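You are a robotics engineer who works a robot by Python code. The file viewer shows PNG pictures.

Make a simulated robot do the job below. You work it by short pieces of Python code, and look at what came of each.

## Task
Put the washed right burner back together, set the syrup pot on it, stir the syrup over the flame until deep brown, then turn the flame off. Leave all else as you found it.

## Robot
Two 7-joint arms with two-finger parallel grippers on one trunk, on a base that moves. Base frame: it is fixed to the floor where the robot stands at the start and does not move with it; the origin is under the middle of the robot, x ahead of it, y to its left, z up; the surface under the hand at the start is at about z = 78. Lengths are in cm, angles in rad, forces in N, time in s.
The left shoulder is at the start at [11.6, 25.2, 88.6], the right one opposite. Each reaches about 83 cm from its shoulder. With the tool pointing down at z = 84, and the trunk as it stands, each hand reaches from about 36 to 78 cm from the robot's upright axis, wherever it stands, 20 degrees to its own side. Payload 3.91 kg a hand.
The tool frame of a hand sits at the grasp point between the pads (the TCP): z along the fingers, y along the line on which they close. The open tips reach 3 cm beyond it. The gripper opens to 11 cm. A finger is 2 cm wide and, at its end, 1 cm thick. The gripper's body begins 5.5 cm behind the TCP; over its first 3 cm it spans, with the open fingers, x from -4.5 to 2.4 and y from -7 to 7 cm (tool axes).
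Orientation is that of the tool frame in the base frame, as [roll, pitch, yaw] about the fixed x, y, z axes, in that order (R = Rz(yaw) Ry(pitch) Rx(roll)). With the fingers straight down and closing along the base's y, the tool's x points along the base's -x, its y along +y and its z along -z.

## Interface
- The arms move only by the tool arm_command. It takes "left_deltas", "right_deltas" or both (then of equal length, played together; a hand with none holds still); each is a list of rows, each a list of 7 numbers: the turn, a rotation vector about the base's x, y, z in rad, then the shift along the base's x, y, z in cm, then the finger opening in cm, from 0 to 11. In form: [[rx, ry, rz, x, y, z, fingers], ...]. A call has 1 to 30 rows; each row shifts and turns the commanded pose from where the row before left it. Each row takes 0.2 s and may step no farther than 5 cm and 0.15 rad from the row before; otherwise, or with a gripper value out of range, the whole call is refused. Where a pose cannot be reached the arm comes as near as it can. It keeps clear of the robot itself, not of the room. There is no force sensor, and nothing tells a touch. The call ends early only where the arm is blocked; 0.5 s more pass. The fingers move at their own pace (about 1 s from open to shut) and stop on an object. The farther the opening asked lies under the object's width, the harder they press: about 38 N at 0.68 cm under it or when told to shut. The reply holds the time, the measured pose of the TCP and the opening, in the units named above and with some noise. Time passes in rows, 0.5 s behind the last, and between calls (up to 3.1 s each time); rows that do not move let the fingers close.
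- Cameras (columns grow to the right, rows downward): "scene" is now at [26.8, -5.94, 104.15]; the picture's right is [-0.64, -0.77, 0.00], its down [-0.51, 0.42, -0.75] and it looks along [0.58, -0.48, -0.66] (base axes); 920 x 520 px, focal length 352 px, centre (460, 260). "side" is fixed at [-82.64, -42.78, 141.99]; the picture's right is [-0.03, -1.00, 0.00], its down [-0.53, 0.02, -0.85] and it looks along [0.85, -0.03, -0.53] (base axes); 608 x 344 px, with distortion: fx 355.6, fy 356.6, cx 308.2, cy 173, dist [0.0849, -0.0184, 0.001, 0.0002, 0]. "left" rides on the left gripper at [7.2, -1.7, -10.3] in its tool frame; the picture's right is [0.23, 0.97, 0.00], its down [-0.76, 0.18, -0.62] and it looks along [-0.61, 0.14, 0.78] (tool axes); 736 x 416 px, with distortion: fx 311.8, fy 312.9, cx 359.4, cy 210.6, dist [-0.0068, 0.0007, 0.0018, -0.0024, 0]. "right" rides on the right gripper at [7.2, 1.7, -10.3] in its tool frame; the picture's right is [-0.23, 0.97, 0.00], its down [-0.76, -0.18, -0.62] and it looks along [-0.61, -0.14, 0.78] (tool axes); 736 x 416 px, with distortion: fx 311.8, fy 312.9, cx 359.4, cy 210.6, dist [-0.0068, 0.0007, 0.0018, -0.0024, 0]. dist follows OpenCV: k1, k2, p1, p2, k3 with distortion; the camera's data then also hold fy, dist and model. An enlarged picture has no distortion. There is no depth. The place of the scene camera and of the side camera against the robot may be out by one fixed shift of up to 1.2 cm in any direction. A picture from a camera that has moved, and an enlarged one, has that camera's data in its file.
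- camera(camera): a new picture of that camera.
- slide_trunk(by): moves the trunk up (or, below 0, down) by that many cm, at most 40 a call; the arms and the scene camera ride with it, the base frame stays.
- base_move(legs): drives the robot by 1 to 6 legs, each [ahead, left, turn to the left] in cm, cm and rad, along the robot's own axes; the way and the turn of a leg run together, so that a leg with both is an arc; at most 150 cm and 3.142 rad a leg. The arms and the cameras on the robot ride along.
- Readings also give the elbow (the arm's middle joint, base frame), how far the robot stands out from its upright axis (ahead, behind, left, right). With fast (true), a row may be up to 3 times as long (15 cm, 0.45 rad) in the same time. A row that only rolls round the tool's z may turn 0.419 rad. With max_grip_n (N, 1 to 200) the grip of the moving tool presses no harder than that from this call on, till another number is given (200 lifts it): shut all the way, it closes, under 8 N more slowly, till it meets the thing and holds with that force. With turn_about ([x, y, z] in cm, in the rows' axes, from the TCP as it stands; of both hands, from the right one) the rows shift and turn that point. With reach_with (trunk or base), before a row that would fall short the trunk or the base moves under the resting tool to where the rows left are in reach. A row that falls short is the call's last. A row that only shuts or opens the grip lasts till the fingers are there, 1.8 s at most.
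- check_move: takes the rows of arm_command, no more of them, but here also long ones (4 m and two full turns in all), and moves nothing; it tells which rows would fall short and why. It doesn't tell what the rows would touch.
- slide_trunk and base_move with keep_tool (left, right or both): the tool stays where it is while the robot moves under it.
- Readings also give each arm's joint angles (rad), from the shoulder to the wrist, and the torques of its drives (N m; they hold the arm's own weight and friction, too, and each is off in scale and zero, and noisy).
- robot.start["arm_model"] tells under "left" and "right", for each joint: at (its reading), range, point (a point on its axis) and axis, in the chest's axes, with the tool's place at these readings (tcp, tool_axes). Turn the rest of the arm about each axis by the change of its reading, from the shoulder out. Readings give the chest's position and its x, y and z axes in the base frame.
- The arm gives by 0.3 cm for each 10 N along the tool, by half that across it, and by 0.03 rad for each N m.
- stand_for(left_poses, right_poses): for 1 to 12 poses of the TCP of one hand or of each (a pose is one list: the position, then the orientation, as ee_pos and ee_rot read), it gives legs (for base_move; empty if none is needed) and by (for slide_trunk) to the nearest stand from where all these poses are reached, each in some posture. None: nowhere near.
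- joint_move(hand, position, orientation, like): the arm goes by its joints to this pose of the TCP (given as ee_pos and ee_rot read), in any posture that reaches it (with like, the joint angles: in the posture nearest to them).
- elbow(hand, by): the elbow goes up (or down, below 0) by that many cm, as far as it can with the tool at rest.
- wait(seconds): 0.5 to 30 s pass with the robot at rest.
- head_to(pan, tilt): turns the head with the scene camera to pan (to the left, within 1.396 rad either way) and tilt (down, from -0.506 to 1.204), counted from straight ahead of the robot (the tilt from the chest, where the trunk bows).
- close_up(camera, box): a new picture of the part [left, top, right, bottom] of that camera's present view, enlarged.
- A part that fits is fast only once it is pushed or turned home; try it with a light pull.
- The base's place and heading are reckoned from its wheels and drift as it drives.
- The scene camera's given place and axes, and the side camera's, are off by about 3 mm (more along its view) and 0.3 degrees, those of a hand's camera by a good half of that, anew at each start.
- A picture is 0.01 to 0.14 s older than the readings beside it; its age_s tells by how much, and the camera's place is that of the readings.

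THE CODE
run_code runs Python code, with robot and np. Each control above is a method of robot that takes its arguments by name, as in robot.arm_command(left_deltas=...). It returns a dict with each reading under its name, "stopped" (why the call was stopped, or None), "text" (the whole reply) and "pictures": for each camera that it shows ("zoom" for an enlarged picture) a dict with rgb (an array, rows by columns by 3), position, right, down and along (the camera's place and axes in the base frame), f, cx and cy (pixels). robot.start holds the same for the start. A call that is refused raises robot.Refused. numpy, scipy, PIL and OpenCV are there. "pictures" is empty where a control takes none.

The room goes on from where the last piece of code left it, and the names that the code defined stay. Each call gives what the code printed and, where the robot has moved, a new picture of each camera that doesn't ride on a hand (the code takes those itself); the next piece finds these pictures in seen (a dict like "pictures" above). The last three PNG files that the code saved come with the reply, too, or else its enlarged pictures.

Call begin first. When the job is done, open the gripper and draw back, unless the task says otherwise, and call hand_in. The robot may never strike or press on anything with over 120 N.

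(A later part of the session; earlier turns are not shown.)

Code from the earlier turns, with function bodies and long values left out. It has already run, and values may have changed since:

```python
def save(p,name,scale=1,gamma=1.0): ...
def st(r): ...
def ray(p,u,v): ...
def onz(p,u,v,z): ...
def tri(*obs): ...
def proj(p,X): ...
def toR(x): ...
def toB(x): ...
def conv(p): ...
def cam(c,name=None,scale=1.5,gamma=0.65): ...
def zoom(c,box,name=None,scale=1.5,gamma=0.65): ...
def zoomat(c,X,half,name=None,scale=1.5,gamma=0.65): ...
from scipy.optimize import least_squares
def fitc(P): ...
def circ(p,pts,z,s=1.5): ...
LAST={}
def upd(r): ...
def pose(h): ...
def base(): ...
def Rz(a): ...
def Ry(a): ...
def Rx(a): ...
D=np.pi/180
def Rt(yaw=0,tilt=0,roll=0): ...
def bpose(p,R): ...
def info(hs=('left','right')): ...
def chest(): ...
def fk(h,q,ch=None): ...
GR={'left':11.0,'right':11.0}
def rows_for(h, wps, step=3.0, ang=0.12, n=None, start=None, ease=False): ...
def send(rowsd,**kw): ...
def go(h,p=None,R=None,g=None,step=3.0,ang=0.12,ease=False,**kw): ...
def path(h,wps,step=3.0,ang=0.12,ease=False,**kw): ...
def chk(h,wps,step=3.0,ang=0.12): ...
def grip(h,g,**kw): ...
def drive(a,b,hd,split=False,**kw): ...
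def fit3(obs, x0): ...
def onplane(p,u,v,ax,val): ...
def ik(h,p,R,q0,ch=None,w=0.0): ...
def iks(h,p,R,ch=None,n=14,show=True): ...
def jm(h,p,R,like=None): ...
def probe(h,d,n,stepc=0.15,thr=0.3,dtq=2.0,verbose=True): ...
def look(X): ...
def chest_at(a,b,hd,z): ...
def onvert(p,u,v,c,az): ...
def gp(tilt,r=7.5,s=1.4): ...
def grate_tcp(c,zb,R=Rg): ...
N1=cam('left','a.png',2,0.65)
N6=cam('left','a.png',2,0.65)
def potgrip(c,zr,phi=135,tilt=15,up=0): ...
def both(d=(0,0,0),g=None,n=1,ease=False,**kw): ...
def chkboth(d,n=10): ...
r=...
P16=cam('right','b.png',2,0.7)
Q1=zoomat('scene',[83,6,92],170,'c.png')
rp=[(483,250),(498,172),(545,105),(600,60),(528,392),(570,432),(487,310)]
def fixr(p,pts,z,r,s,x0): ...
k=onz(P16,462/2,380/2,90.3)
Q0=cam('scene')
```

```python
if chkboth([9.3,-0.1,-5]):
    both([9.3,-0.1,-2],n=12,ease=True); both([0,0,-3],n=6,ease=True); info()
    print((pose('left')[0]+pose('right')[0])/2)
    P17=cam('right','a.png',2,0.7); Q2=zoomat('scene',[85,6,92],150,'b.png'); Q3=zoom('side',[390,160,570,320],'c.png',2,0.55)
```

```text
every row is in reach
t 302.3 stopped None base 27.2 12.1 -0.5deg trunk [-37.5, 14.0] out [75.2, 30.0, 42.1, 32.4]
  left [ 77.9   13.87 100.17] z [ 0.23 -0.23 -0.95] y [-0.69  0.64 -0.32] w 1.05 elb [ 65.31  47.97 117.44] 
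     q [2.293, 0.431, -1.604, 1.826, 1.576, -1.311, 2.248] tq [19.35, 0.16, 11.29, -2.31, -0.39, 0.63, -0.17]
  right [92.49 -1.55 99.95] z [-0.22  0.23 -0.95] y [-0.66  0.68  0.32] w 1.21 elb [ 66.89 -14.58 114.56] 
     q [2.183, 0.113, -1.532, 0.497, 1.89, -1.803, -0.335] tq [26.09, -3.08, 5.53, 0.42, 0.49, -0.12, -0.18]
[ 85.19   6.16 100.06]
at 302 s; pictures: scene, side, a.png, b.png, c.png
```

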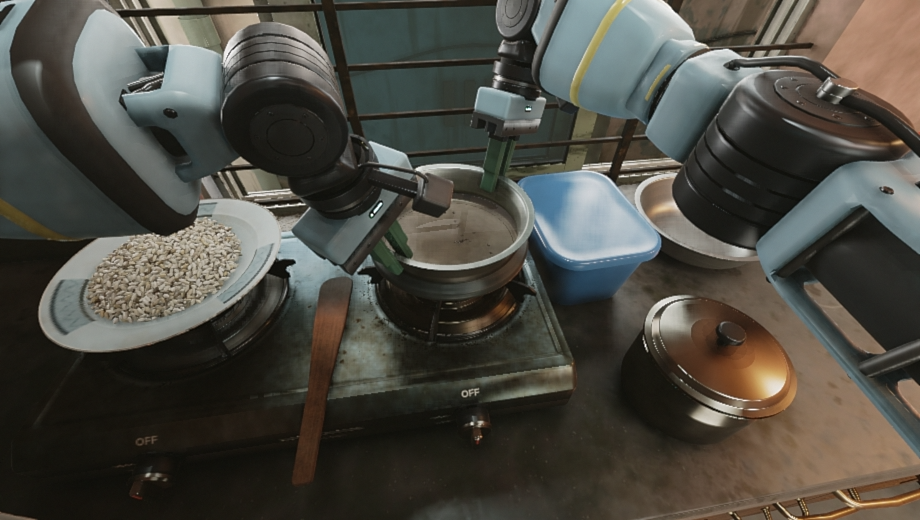

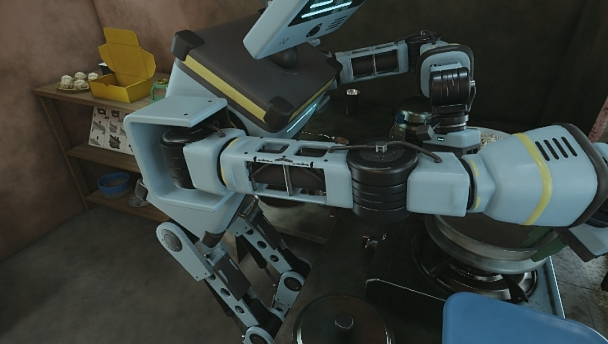

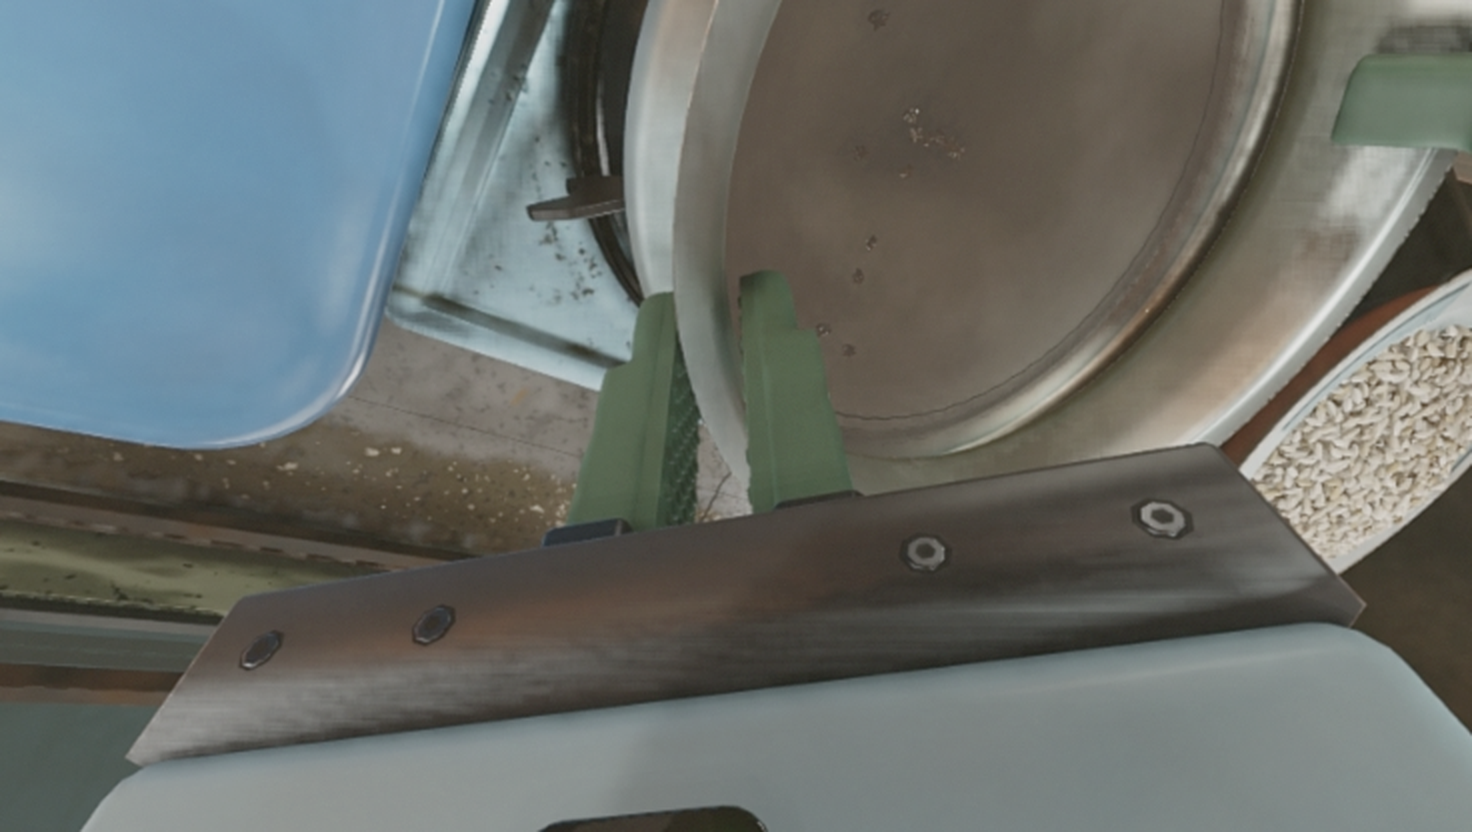

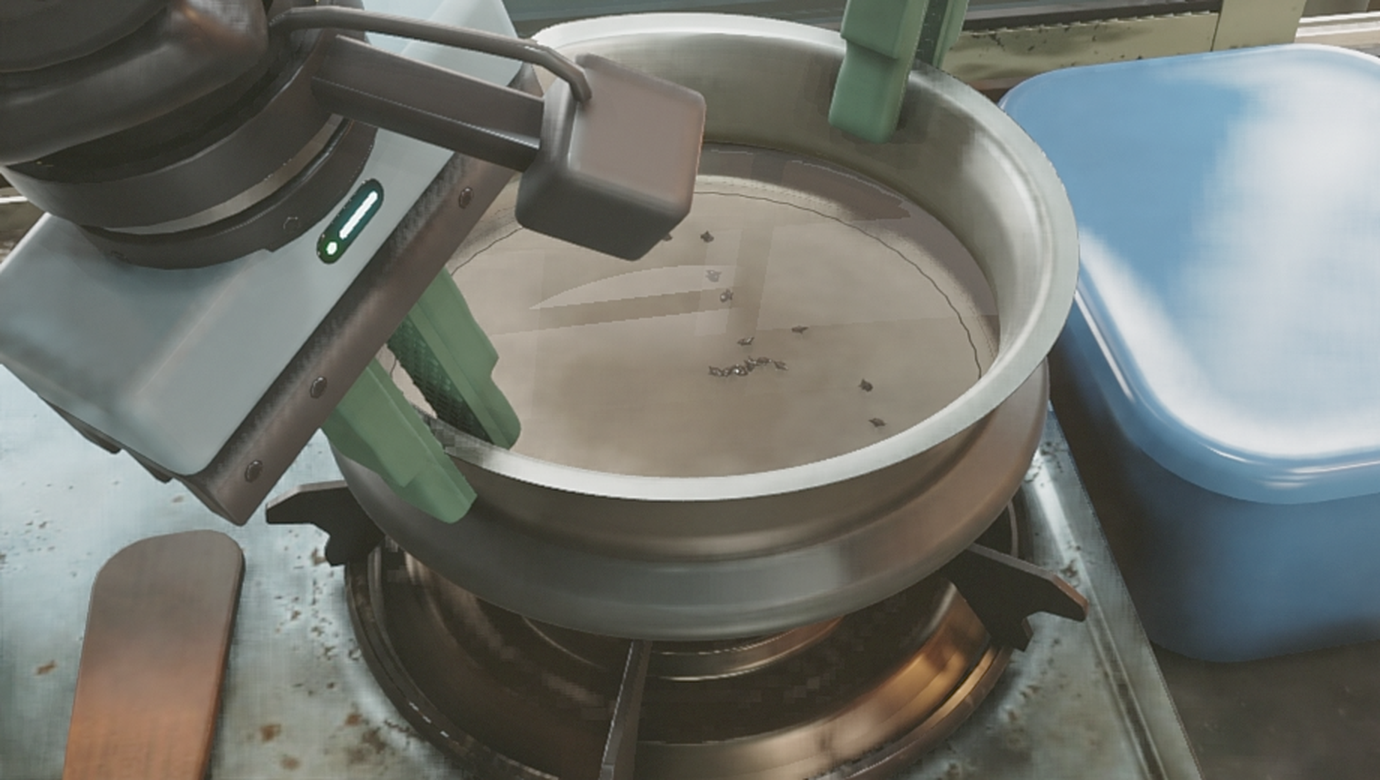

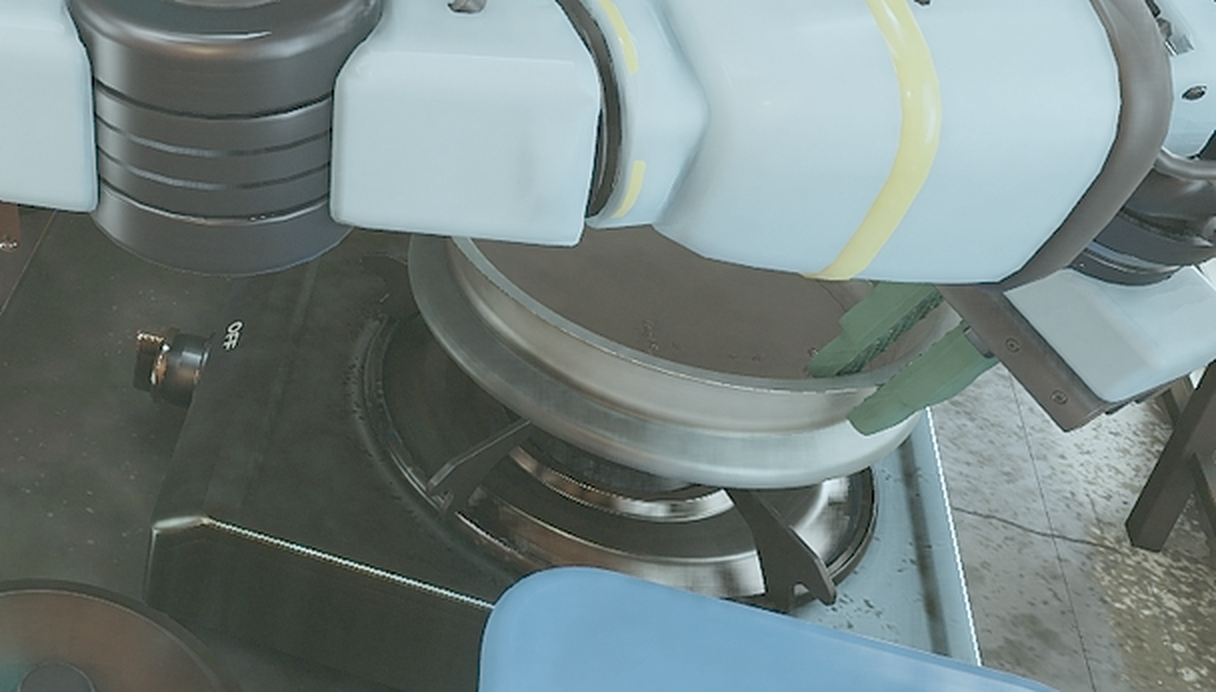

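```python
rimp=[(1080,250),(700,501),(680,13),(1000,108),(960,425),(520,480),(840,30),(550,30)]
for z in (99.0,99.3): print('rim',z,circ(Q2,rimp,z))
print('ring',circ(Q2,[(355,590),(385,675),(470,750),(920,745),(1000,660),(1022,530)],86.3))
print('knees',[onz(Q2,u/1.5,v/1.5,90.0) for u,v in [(305,486),(1052,578)]])
both([0,0,-1.3],n=3)
t0={h:np.array(LAST[h+'_joint torques']) for h in ('left','right')}; z0={h:pose(h)[0][2] for h in ('left','right')}
for i in range(1,10):
    both([0,0,-0.2])
    dt={h:np.array(LAST[h+'_joint torques'])-t0[h] for h in t0}
    print(i,[round(pose(h)[0][2],2) for h in t0],[round(dt[h][0],1) for h in t0])
    if dt['left'][0]+dt['right'][0]<-4.5: break
```

```text
rim 99.0 (array([84.93,  5.92]), np.float64(10.897370474738242), np.float64(0.07486713680436274))
rim 99.3 (array([84.55,  5.97]), np.float64(10.781564199768065), np.float64(0.07407152429878039))
ring (array([84.54,  6.15]), np.float64(11.234970975179186), np.float64(0.15514502600127322))
knees [array([84.8 , 18.31, 90.  ]), array([77.49, -3.8 , 90.  ])]
1 [np.float64(98.79), np.float64(98.41)] [np.float64(0.3), np.float64(-0.7)]
2 [np.float64(98.62), np.float64(98.23)] [np.float64(0.4), np.float64(-0.9)]
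3 [np.float64(98.46), np.float64(98.18)] [np.float64(0.0), np.float64(-0.4)]
4 [np.float64(98.16), np.float64(97.98)] [np.float64(0.3), np.float64(-0.6)]
5 [np.float64(98.19), np.float64(97.99)] [np.float64(-0.6), np.float64(-2.5)]
6 [np.float64(97.93), np.float64(98.0)] [np.float64(-1.6), np.float64(-6.4)]
at 306 s; pictures: scene, side
```

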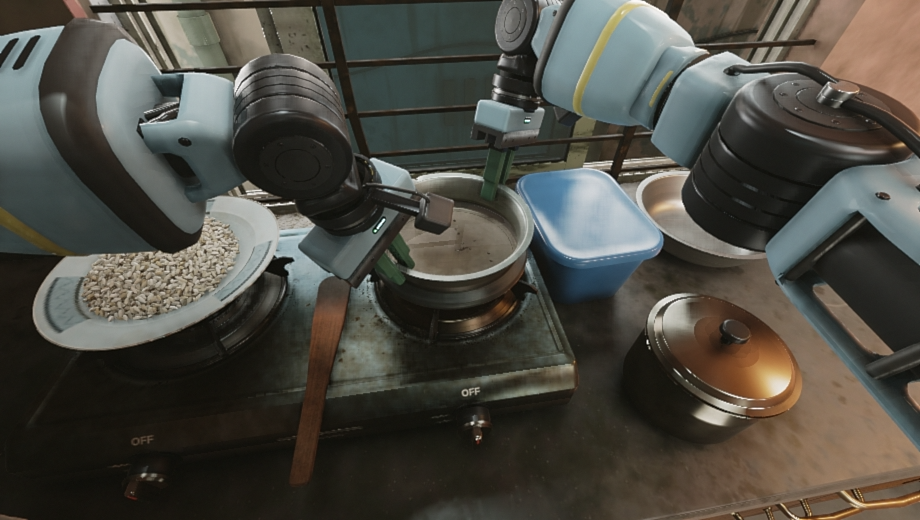

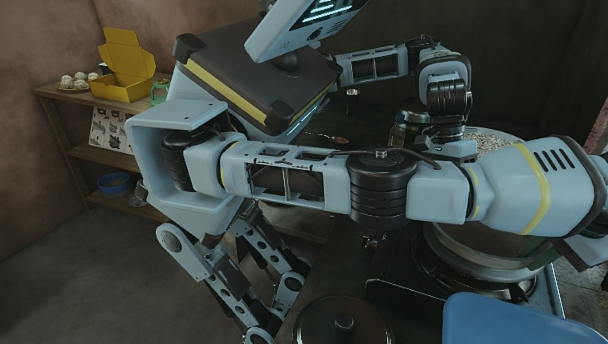

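```python
send({'left':[[0,0,0,0,0,-0.15,0.0]],'right':[[0,0,0,0,0,0.1,0.0]]})
both(g=1.8); both(g=3.6); info()
wl=pose('left'); wr=pose('right')
rl,_=rows_for('left',[(wl[0]-wl[1][:,2]*2+[0,0,3],),(wl[0]+[-4,3,10],)],n=4); rr,_=rows_for('right',[(wr[0]-wr[1][:,2]*1+[-0.5,0,4],),(wr[0]+[-5,-2,10],)],n=4)
send({'left':rl,'right':rr})
rl,_=rows_for('left',[([68,30,112],Rt(10,5))],n=10); rr,_=rows_for('right',[([70,-14,112],Rt(0,5))],n=10)
send({'left':rl,'right':rr}); info()
look([76,12,88])
Q4=zoomat('scene',[85,6,92],140,'a.png'); Q5=zoom('side',[390,160,570,320],'b.png',2,0.55); Q6=zoomat('scene',[68,20,86],190,'c.png')
```

```text
t 308.1 stopped None base 27.2 12.0 -0.5deg trunk [-36.7, 14.7] out [74.9, 30.2, 42.0, 33.8]
  left [77.86 13.76 97.71] z [ 0.22 -0.22 -0.95] y [-0.7   0.65 -0.31] w 3.56 elb [ 65.64  47.93 116.28] 
     q [2.29, 0.422, -1.646, 1.826, 1.567, -1.281, 2.253] tq [17.68, 1.29, 10.15, -1.49, -0.11, 0.28, 0.04]
  right [92.5  -1.58 97.66] z [-0.21  0.22 -0.95] y [-0.66  0.69  0.3 ] w 3.6 elb [ 67.28 -15.66 113.71] 
     q [2.194, 0.148, -1.632, 0.583, 1.962, -1.73, -0.311] tq [23.47, -0.96, 5.39, -1.36, 0.28, 0.04, -0.11]
t 312.8 stopped None base 27.2 12.1 -0.5deg trunk [-36.7, 14.7] out [46.8, 30.1, 53.0, 57.3]
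  left [ 68.09  29.87 112.2 ] z [ 0.09  0.02 -1.  ] y [-0.17  0.99  0.01] w 3.56 elb [ 58.16  57.62 121.78] 
     q [2.52, 0.77, -1.408, 2.039, 1.984, -1.827, 1.513] tq [14.3, -1.13, 7.91, -3.46, 0.05, -0.11, 0.06]
  right [ 69.97 -14.   112.05] z [ 0.09  0.01 -1.  ] y [-0.01  1.    0.01] w 3.6 elb [ 52.06 -38.9  121.99] 
     q [2.66, 0.955, -1.614, 1.993, 1.983, -1.77, 1.066] tq [13.13, -5.16, 7.88, -3.9, 0.0, 0.12, -0.12]
at 314 s; pictures: scene, side, a.png, b.png, c.png
```

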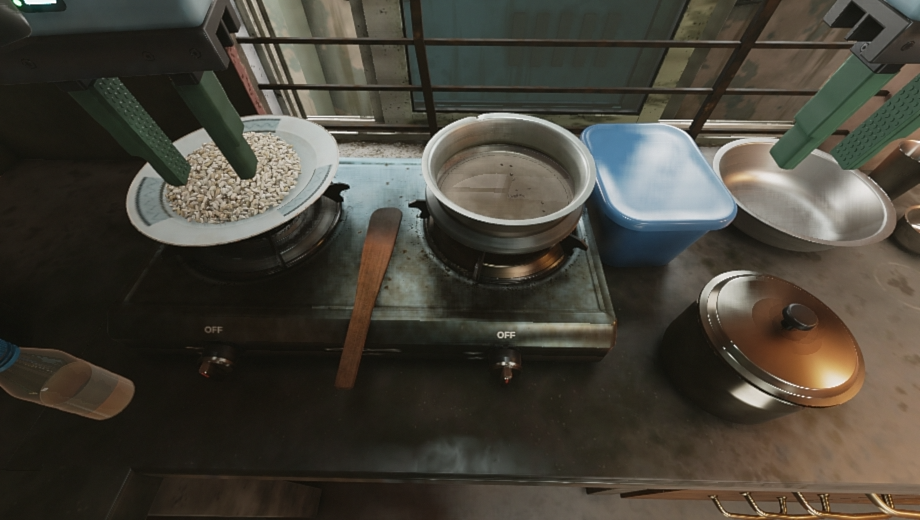

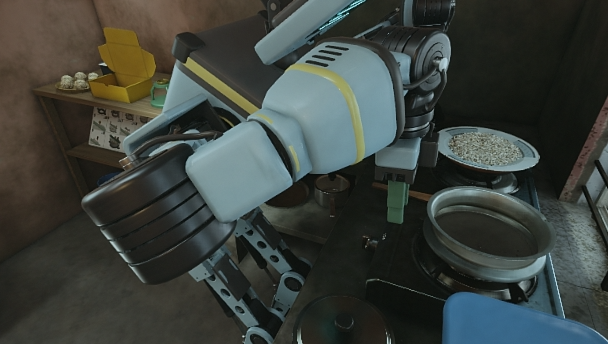

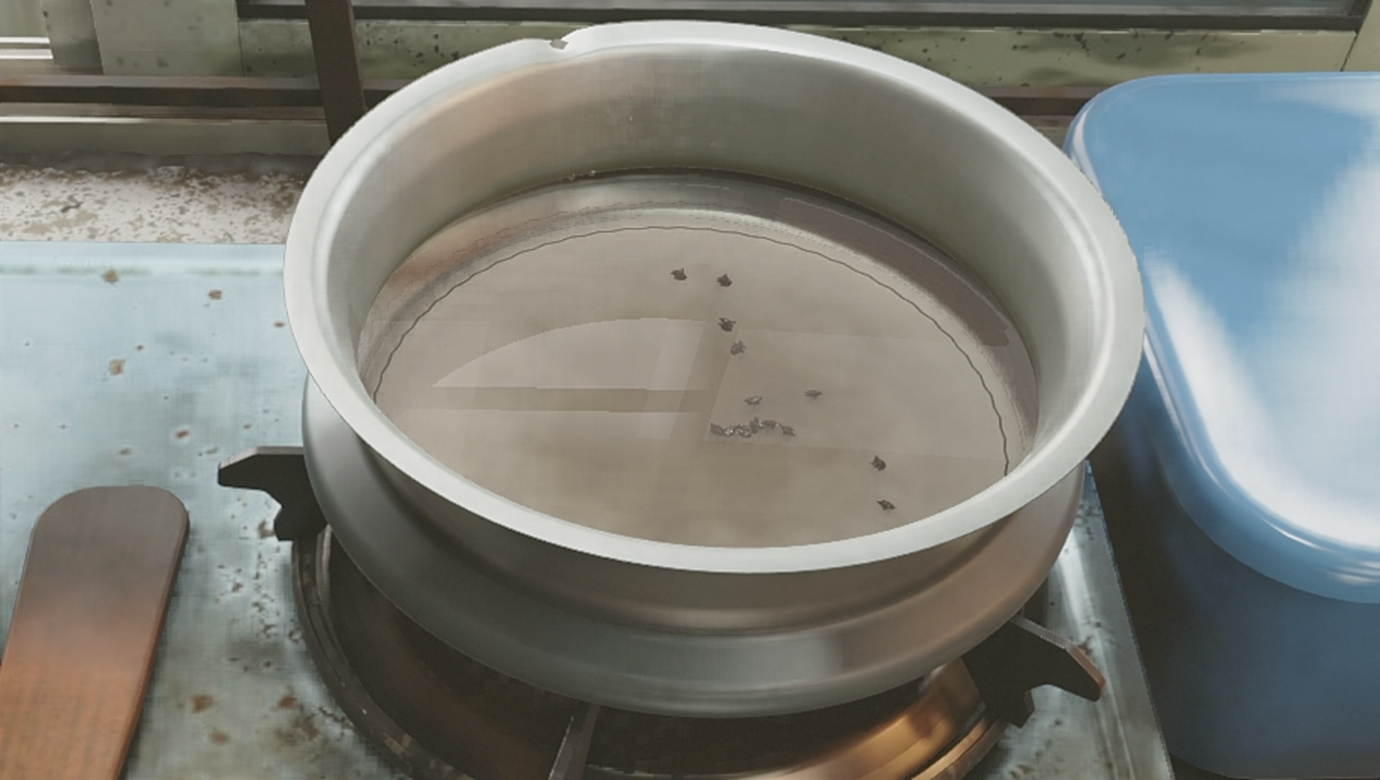

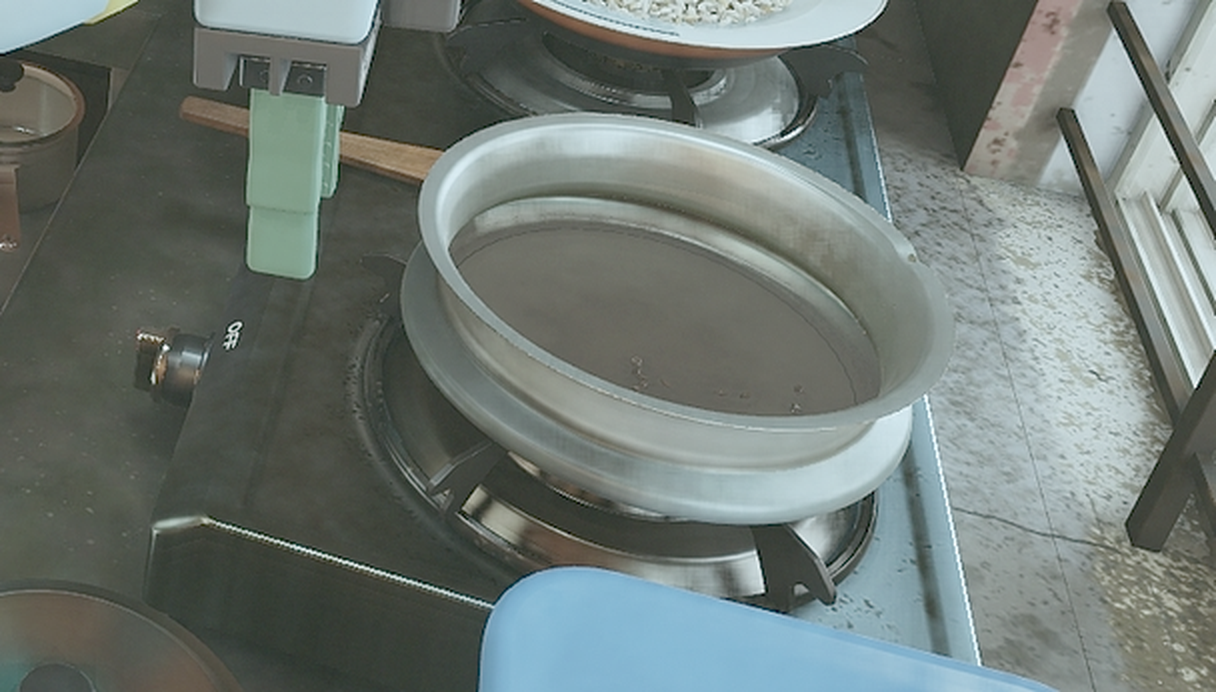

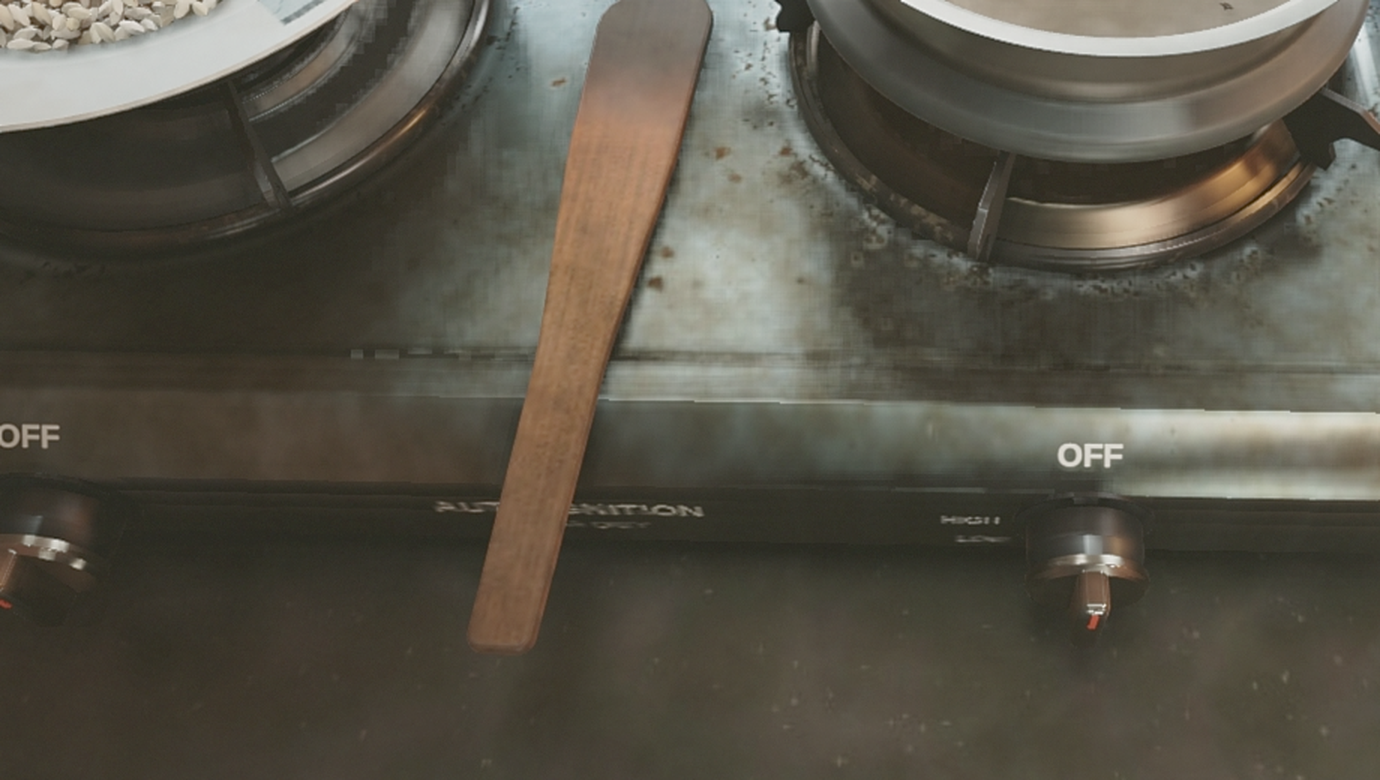

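```python
drive(17,12,0)
rl,_=rows_for('left',[([60,26,101],Rt(0,0),6.0)],n=8); rr,_=rows_for('right',[([56,0,97],Rt(0,10),7.0)],n=8)
send({'left':rl,'right':rr}); info()
U1=cam('left','a.png',2,0.6); U2=cam('right','b.png',2,0.6)
U3=zoomat('right',[63.5,6.3,82.5],80,'c.png',2,0.55)
```

```text
t 318.1 stopped None base 16.6 11.9 -0.3deg trunk [-36.9, 14.5] out [47.3, 30.1, 50.4, 48.7]
  left [ 59.89  25.84 101.03] z [ 0.  0. -1.] y [-0.  1.  0.] w 5.98 elb [ 51.52  55.6  116.63] 
     q [2.295, 0.689, -1.513, 2.047, 1.803, -1.663, 1.386] tq [16.33, 0.98, 9.29, -1.59, 0.08, -0.02, 0.04]
  right [56.02 -0.09 97.04] z [ 0.17  0.   -0.98] y [0. 1. 0.] w 6.99 elb [ 50.84 -30.81 119.67] 
     q [2.429, 0.616, -1.744, 2.274, 1.63, -1.422, 1.637] tq [14.24, -0.72, 7.24, -2.63, -0.18, 0.14, -0.18]
at 318 s; pictures: scene, side, a.png, b.png, c.png
```

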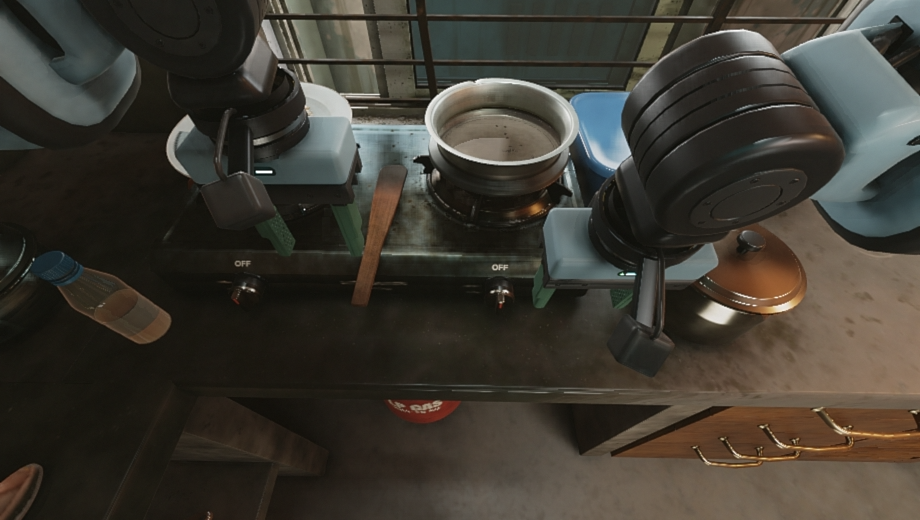

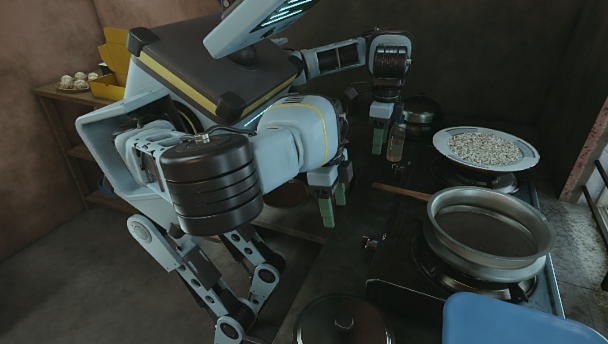

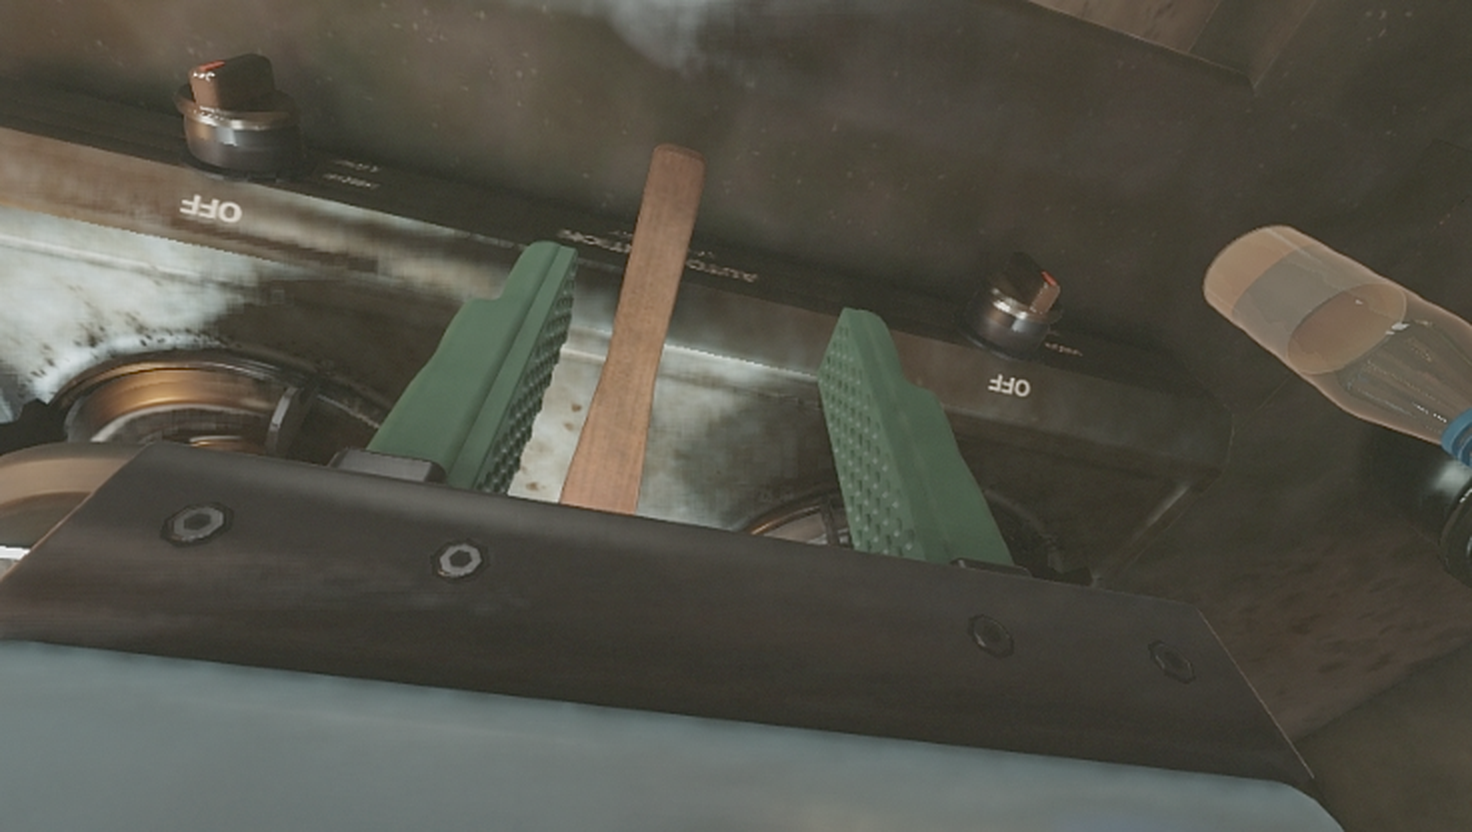

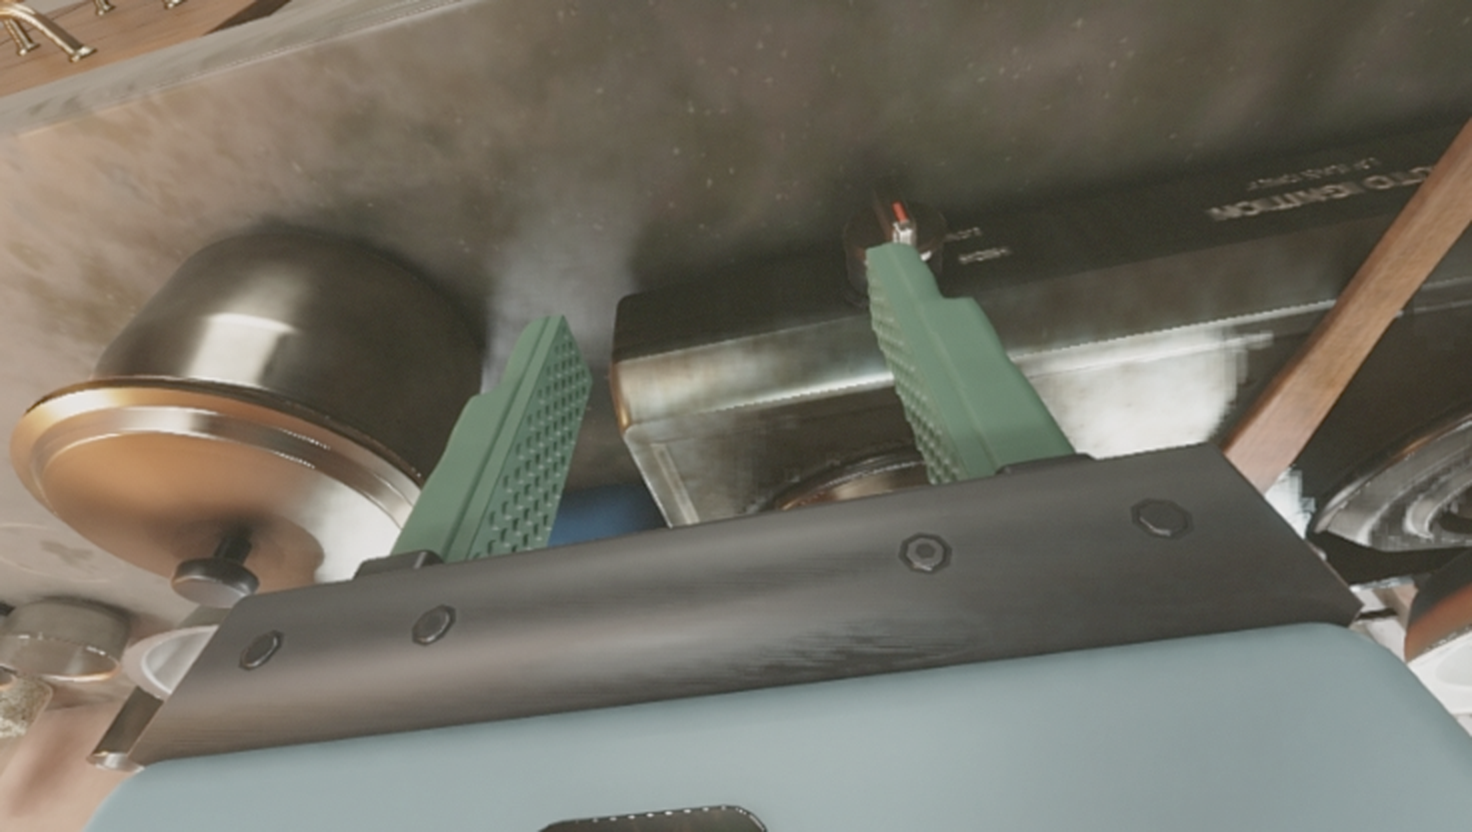

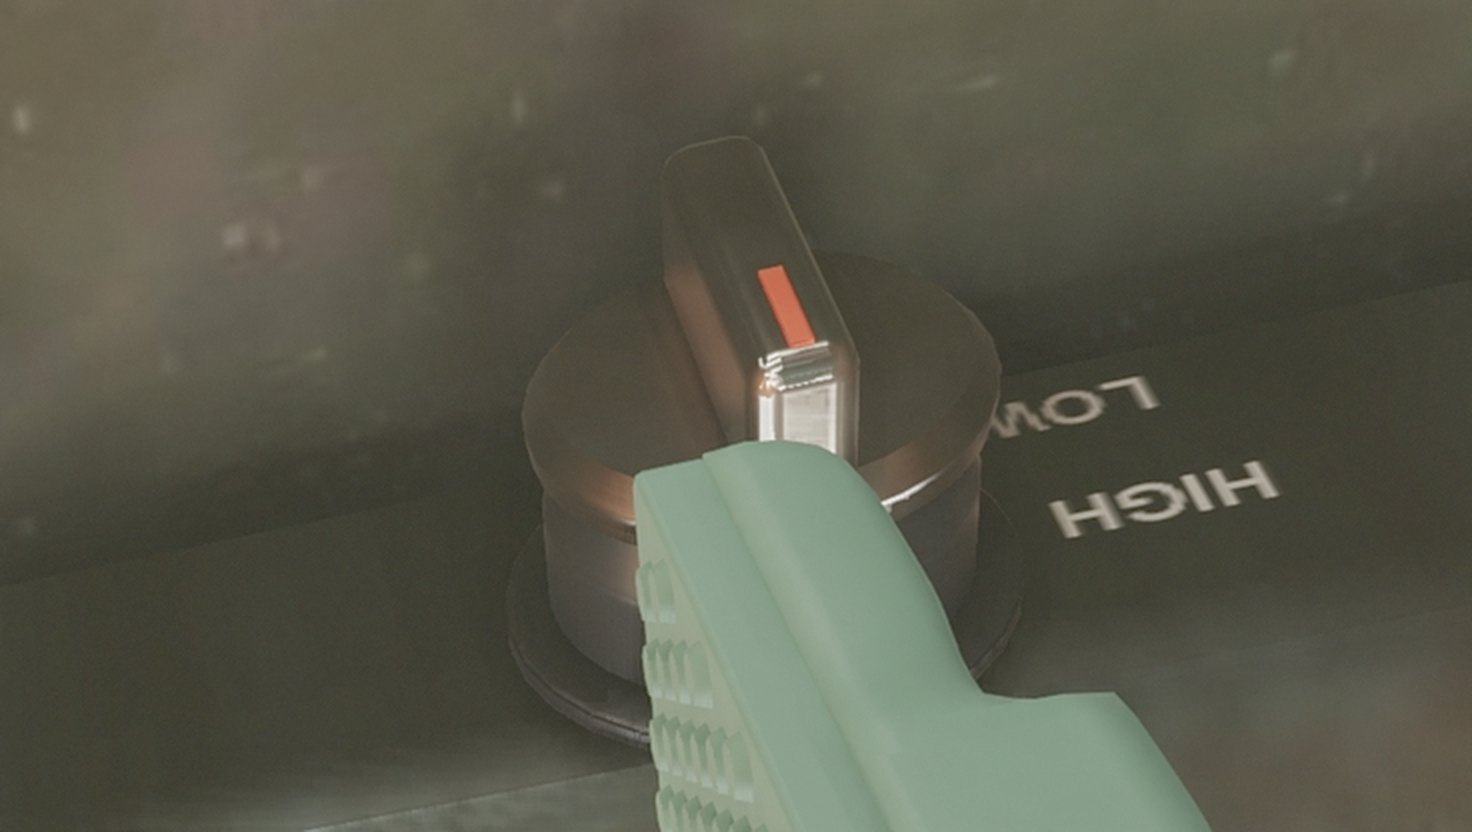

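```python
U4=zoomat('left',[63.5,6.3,82.5],60)
go('right',[62,6.3,94],Rt(0,-10),8.0); U5=zoomat('right',[63.5,6.3,82.5],75,'a.png',2,0.55)
go('right',[54,5.5,87],Rt(0,35),8.0,step=2); U6=zoomat('right',[63.5,6.3,82.5],75,'b.png',2,0.55); info(['right'])
U7=cam('right','c.png',2,0.6)
```

```text
t 321.2 stopped None base 16.6 11.9 -0.3deg trunk [-36.9, 14.5] out [47.3, 30.0, 50.4, 38.1]
  right [54.13  5.76 86.94] z [ 0.58 -0.   -0.82] y [-0.  1. -0.] w 8.0 elb [ 56.41 -18.95 116.  ] 
     q [2.269, 0.227, -2.053, 2.409, 0.869, -1.527, 2.288] tq [14.12, 0.11, 6.73, -0.5, -0.32, -0.12, -0.09]
at 321 s; pictures: scene, side, a.png, b.png, c.png
```

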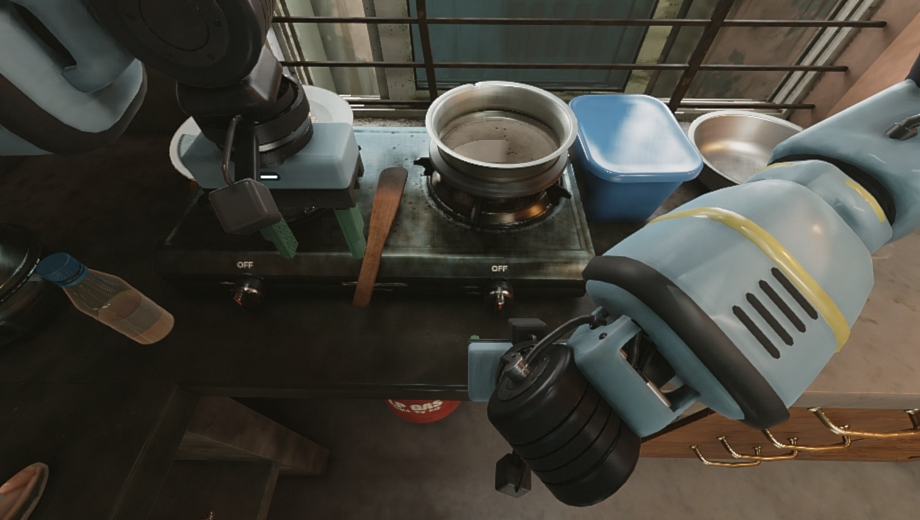

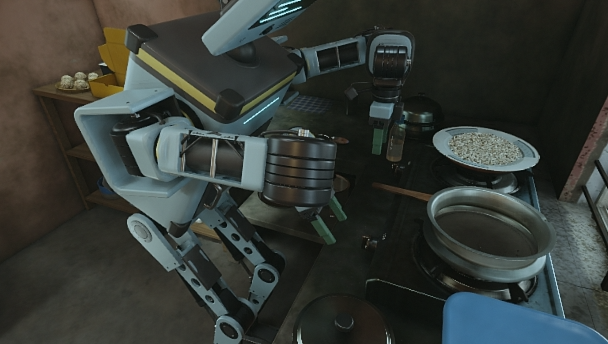

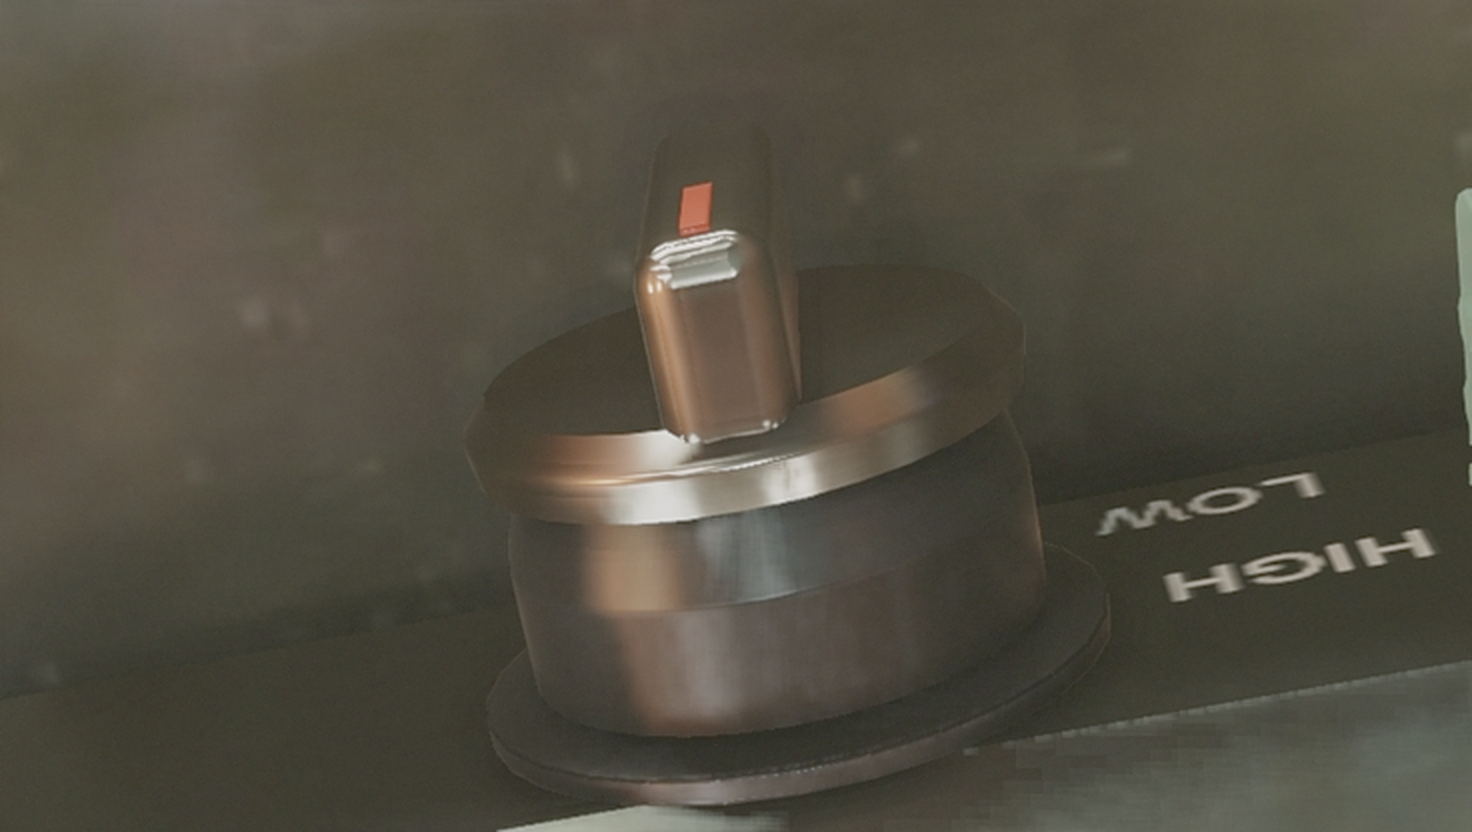

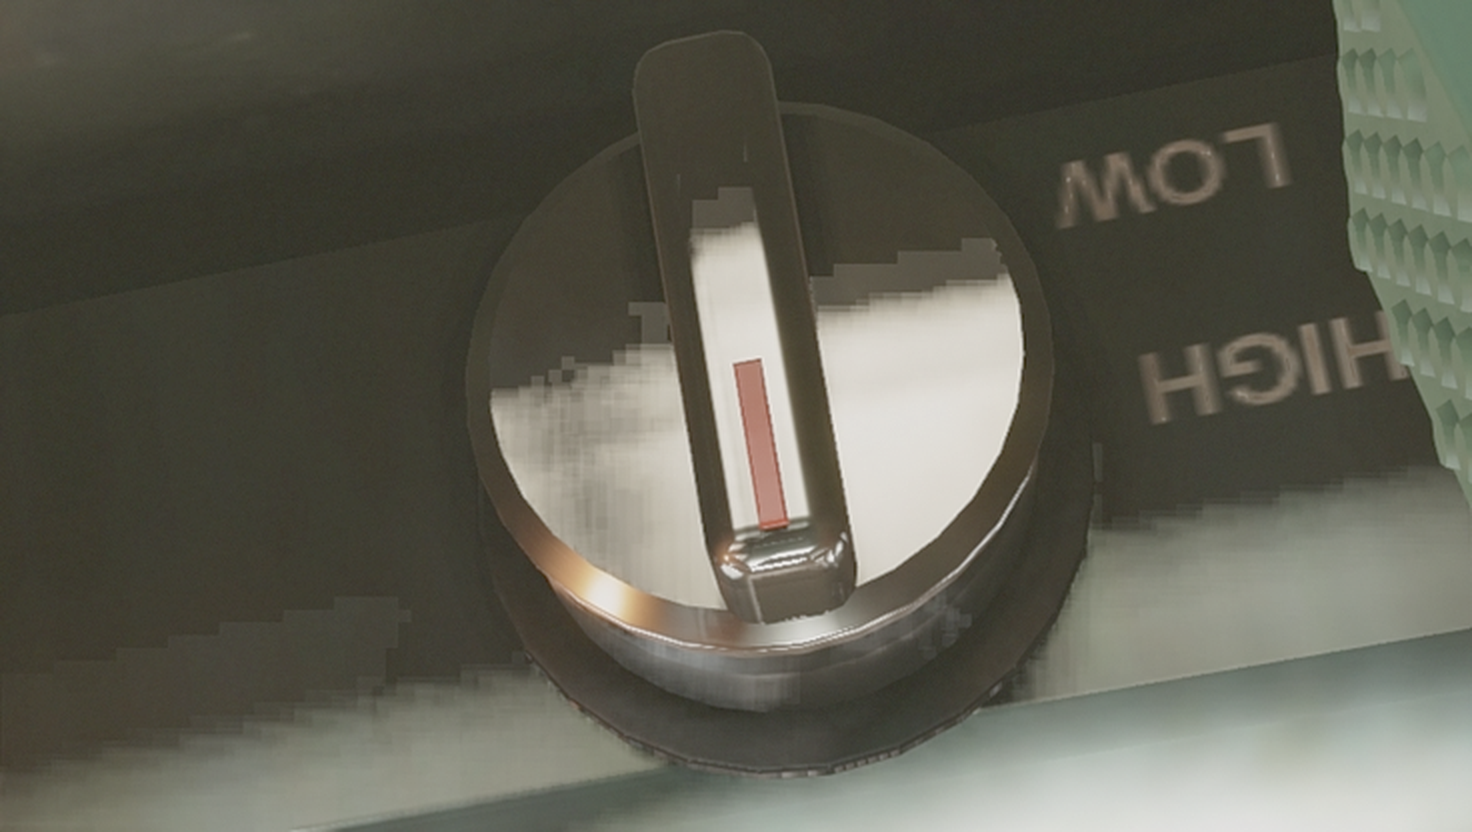

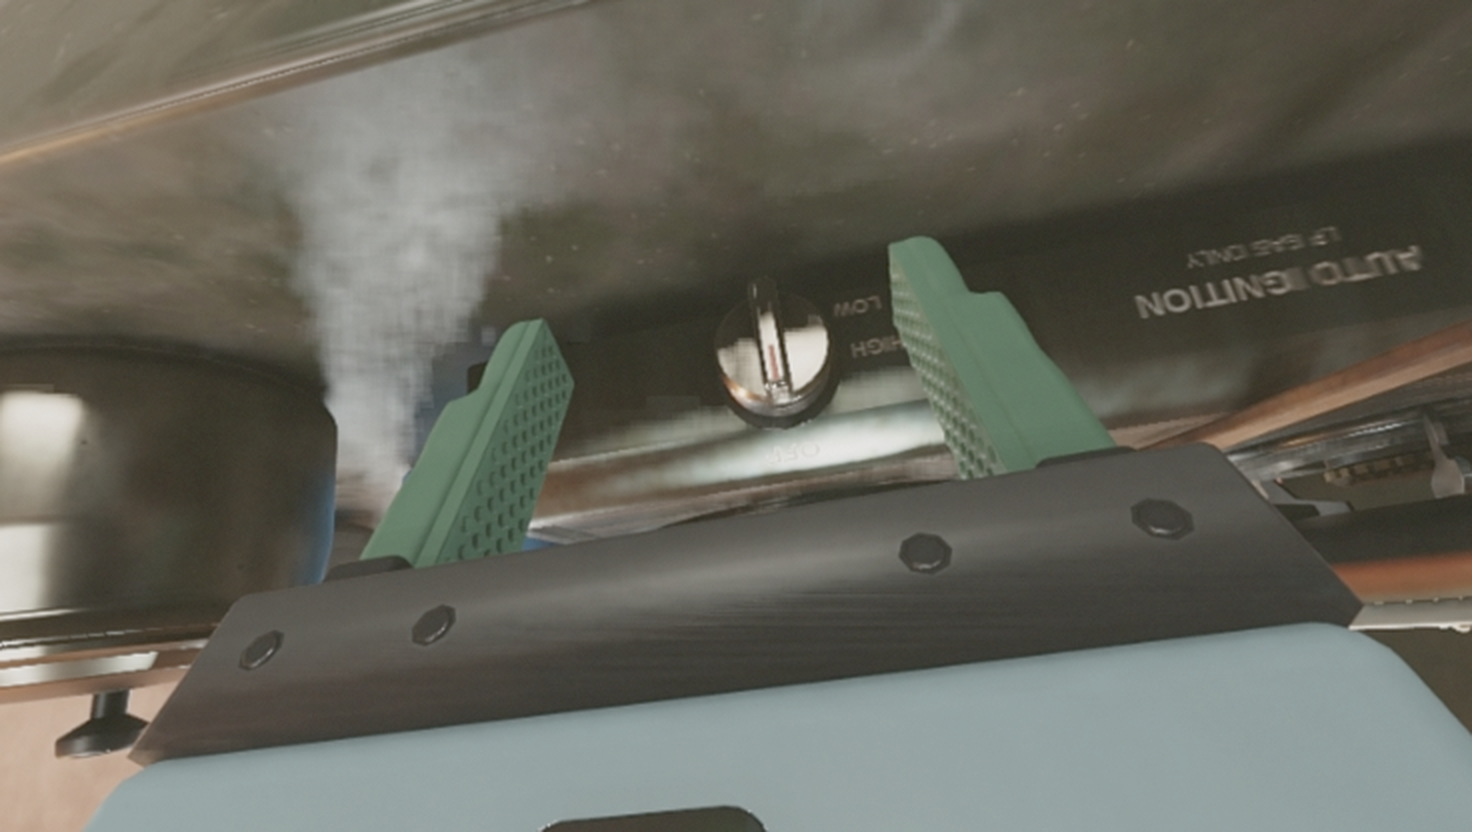

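```python
m_in=tri((U3,771/2,268/2),(U5,698/2,184/2),(U6,748/2,362/2)); m_out=tri((U3,802/2,344/2),(U5,694/2,232/2),(U6,774/2,526/2)); print('mark',m_in,m_out)
LOW=tri((U3,1075/2,405/2),(U5,1210/2,503/2),(U6,1175/2,176/2)); HI=tri((U3,1166/2,499/2),(U5,1300/2,565/2),(U6,1275/2,368/2)); print('LOW',LOW,'HIGH',HI)
def fitv(obs,x0):
    def res(x): return np.concatenate([[np.linalg.norm(onplane(p,u/s,v/s,0,x[0])[1:]-x[1:3])-x[3] for u,v in pts] for p,pts,s in obs])
    s=least_squares(res,x0); return s.x, round(float(np.abs(s.fun).max()),2)
disc=fitv([(U6,[(467,390),(1054,365),(800,102),(760,652),(545,195),(970,165),(560,585),(980,545)],2),(U5,[(467,435),(1024,325),(650,487),(800,455),(940,400),(540,470)],2)],[63,6.3,82.3,2]); print('disc',disc)
print('bezel',fitv([(U6,[(790,776),(600,722),(1000,695),(1092,520),(495,560)],2),(U5,[(487,705),(1108,605),(700,782),(900,742),(560,765),(1060,665)],2)],[65,6.3,82.3,2.3]))
print('edge',onz(U7,300/2,75/2,78),onz(U2,250/2,62/2,78), 'stove foot',onz(U7,1100/2,212/2,78.8))
print('handle end',tri((U1,680/2,150/2),(conv(seen['scene']),360,303)), onz(U1,680/2,152/2,87.1))
print('handle',[onz(U1,u/2,v/2,87.1) for u,v in [(654,155),(705,162),(610,345),(662,353),(562,498),(638,510)]])
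print('N1 blade',[onz(N1,u/2,v/2,86.9) for u,v in [(1030,158),(992,135),(1105,128)]], 'N6',[onz(N6,u/2,v/2,86.9) for u,v in [(985,330),(950,305),(1045,300),(1140,0),(1218,5)]])
```

```text
mark (array([61.65,  6.5 , 82.88]), [0.09, 0.09, 0.05]) (array([61.71,  6.49, 84.05]), [0.09, 0.09, 0.05])
LOW (array([65.64, 10.04, 80.3 ]), [0.15, 0.12, 0.06]) HIGH (array([65.69, 10.47, 82.07]), [0.1, 0.08, 0.04])
disc (array([63.28,  6.47, 82.19,  2.17]), 0.16)
bezel (array([65.43,  6.45, 82.3 ,  2.47]), 0.12)
edge [52.09 -2.8  78.  ] [ 52.09 -17.46  78.  ] stove foot [64.68 19.28 78.8 ]
handle end (array([59.31, 24.43, 87.12]), [0.03, 0.03]) [59.41 24.43 87.1 ]
handle [array([59.74, 23.51, 87.1 ]), array([59.54, 25.41, 87.1 ]), array([68.33, 22.93, 87.1 ]), array([68.21, 25.3 , 87.1 ]), array([78.73, 21.57, 87.1 ]), array([78.72, 25.79, 87.1 ])]
N1 blade [array([86.68, 23.09, 86.9 ]), array([85.43, 21.09, 86.9 ]), array([85.27, 25.76, 86.9 ])] N6 [array([87.05, 23.77, 86.9 ]), array([86.12, 21.24, 86.9 ]), array([84.67, 25.98, 86.9 ]), array([71.94, 22.58, 86.9 ]), array([71.33, 25.73, 86.9 ])]
at 321 s; pictures: none, as the robot has not moved
```

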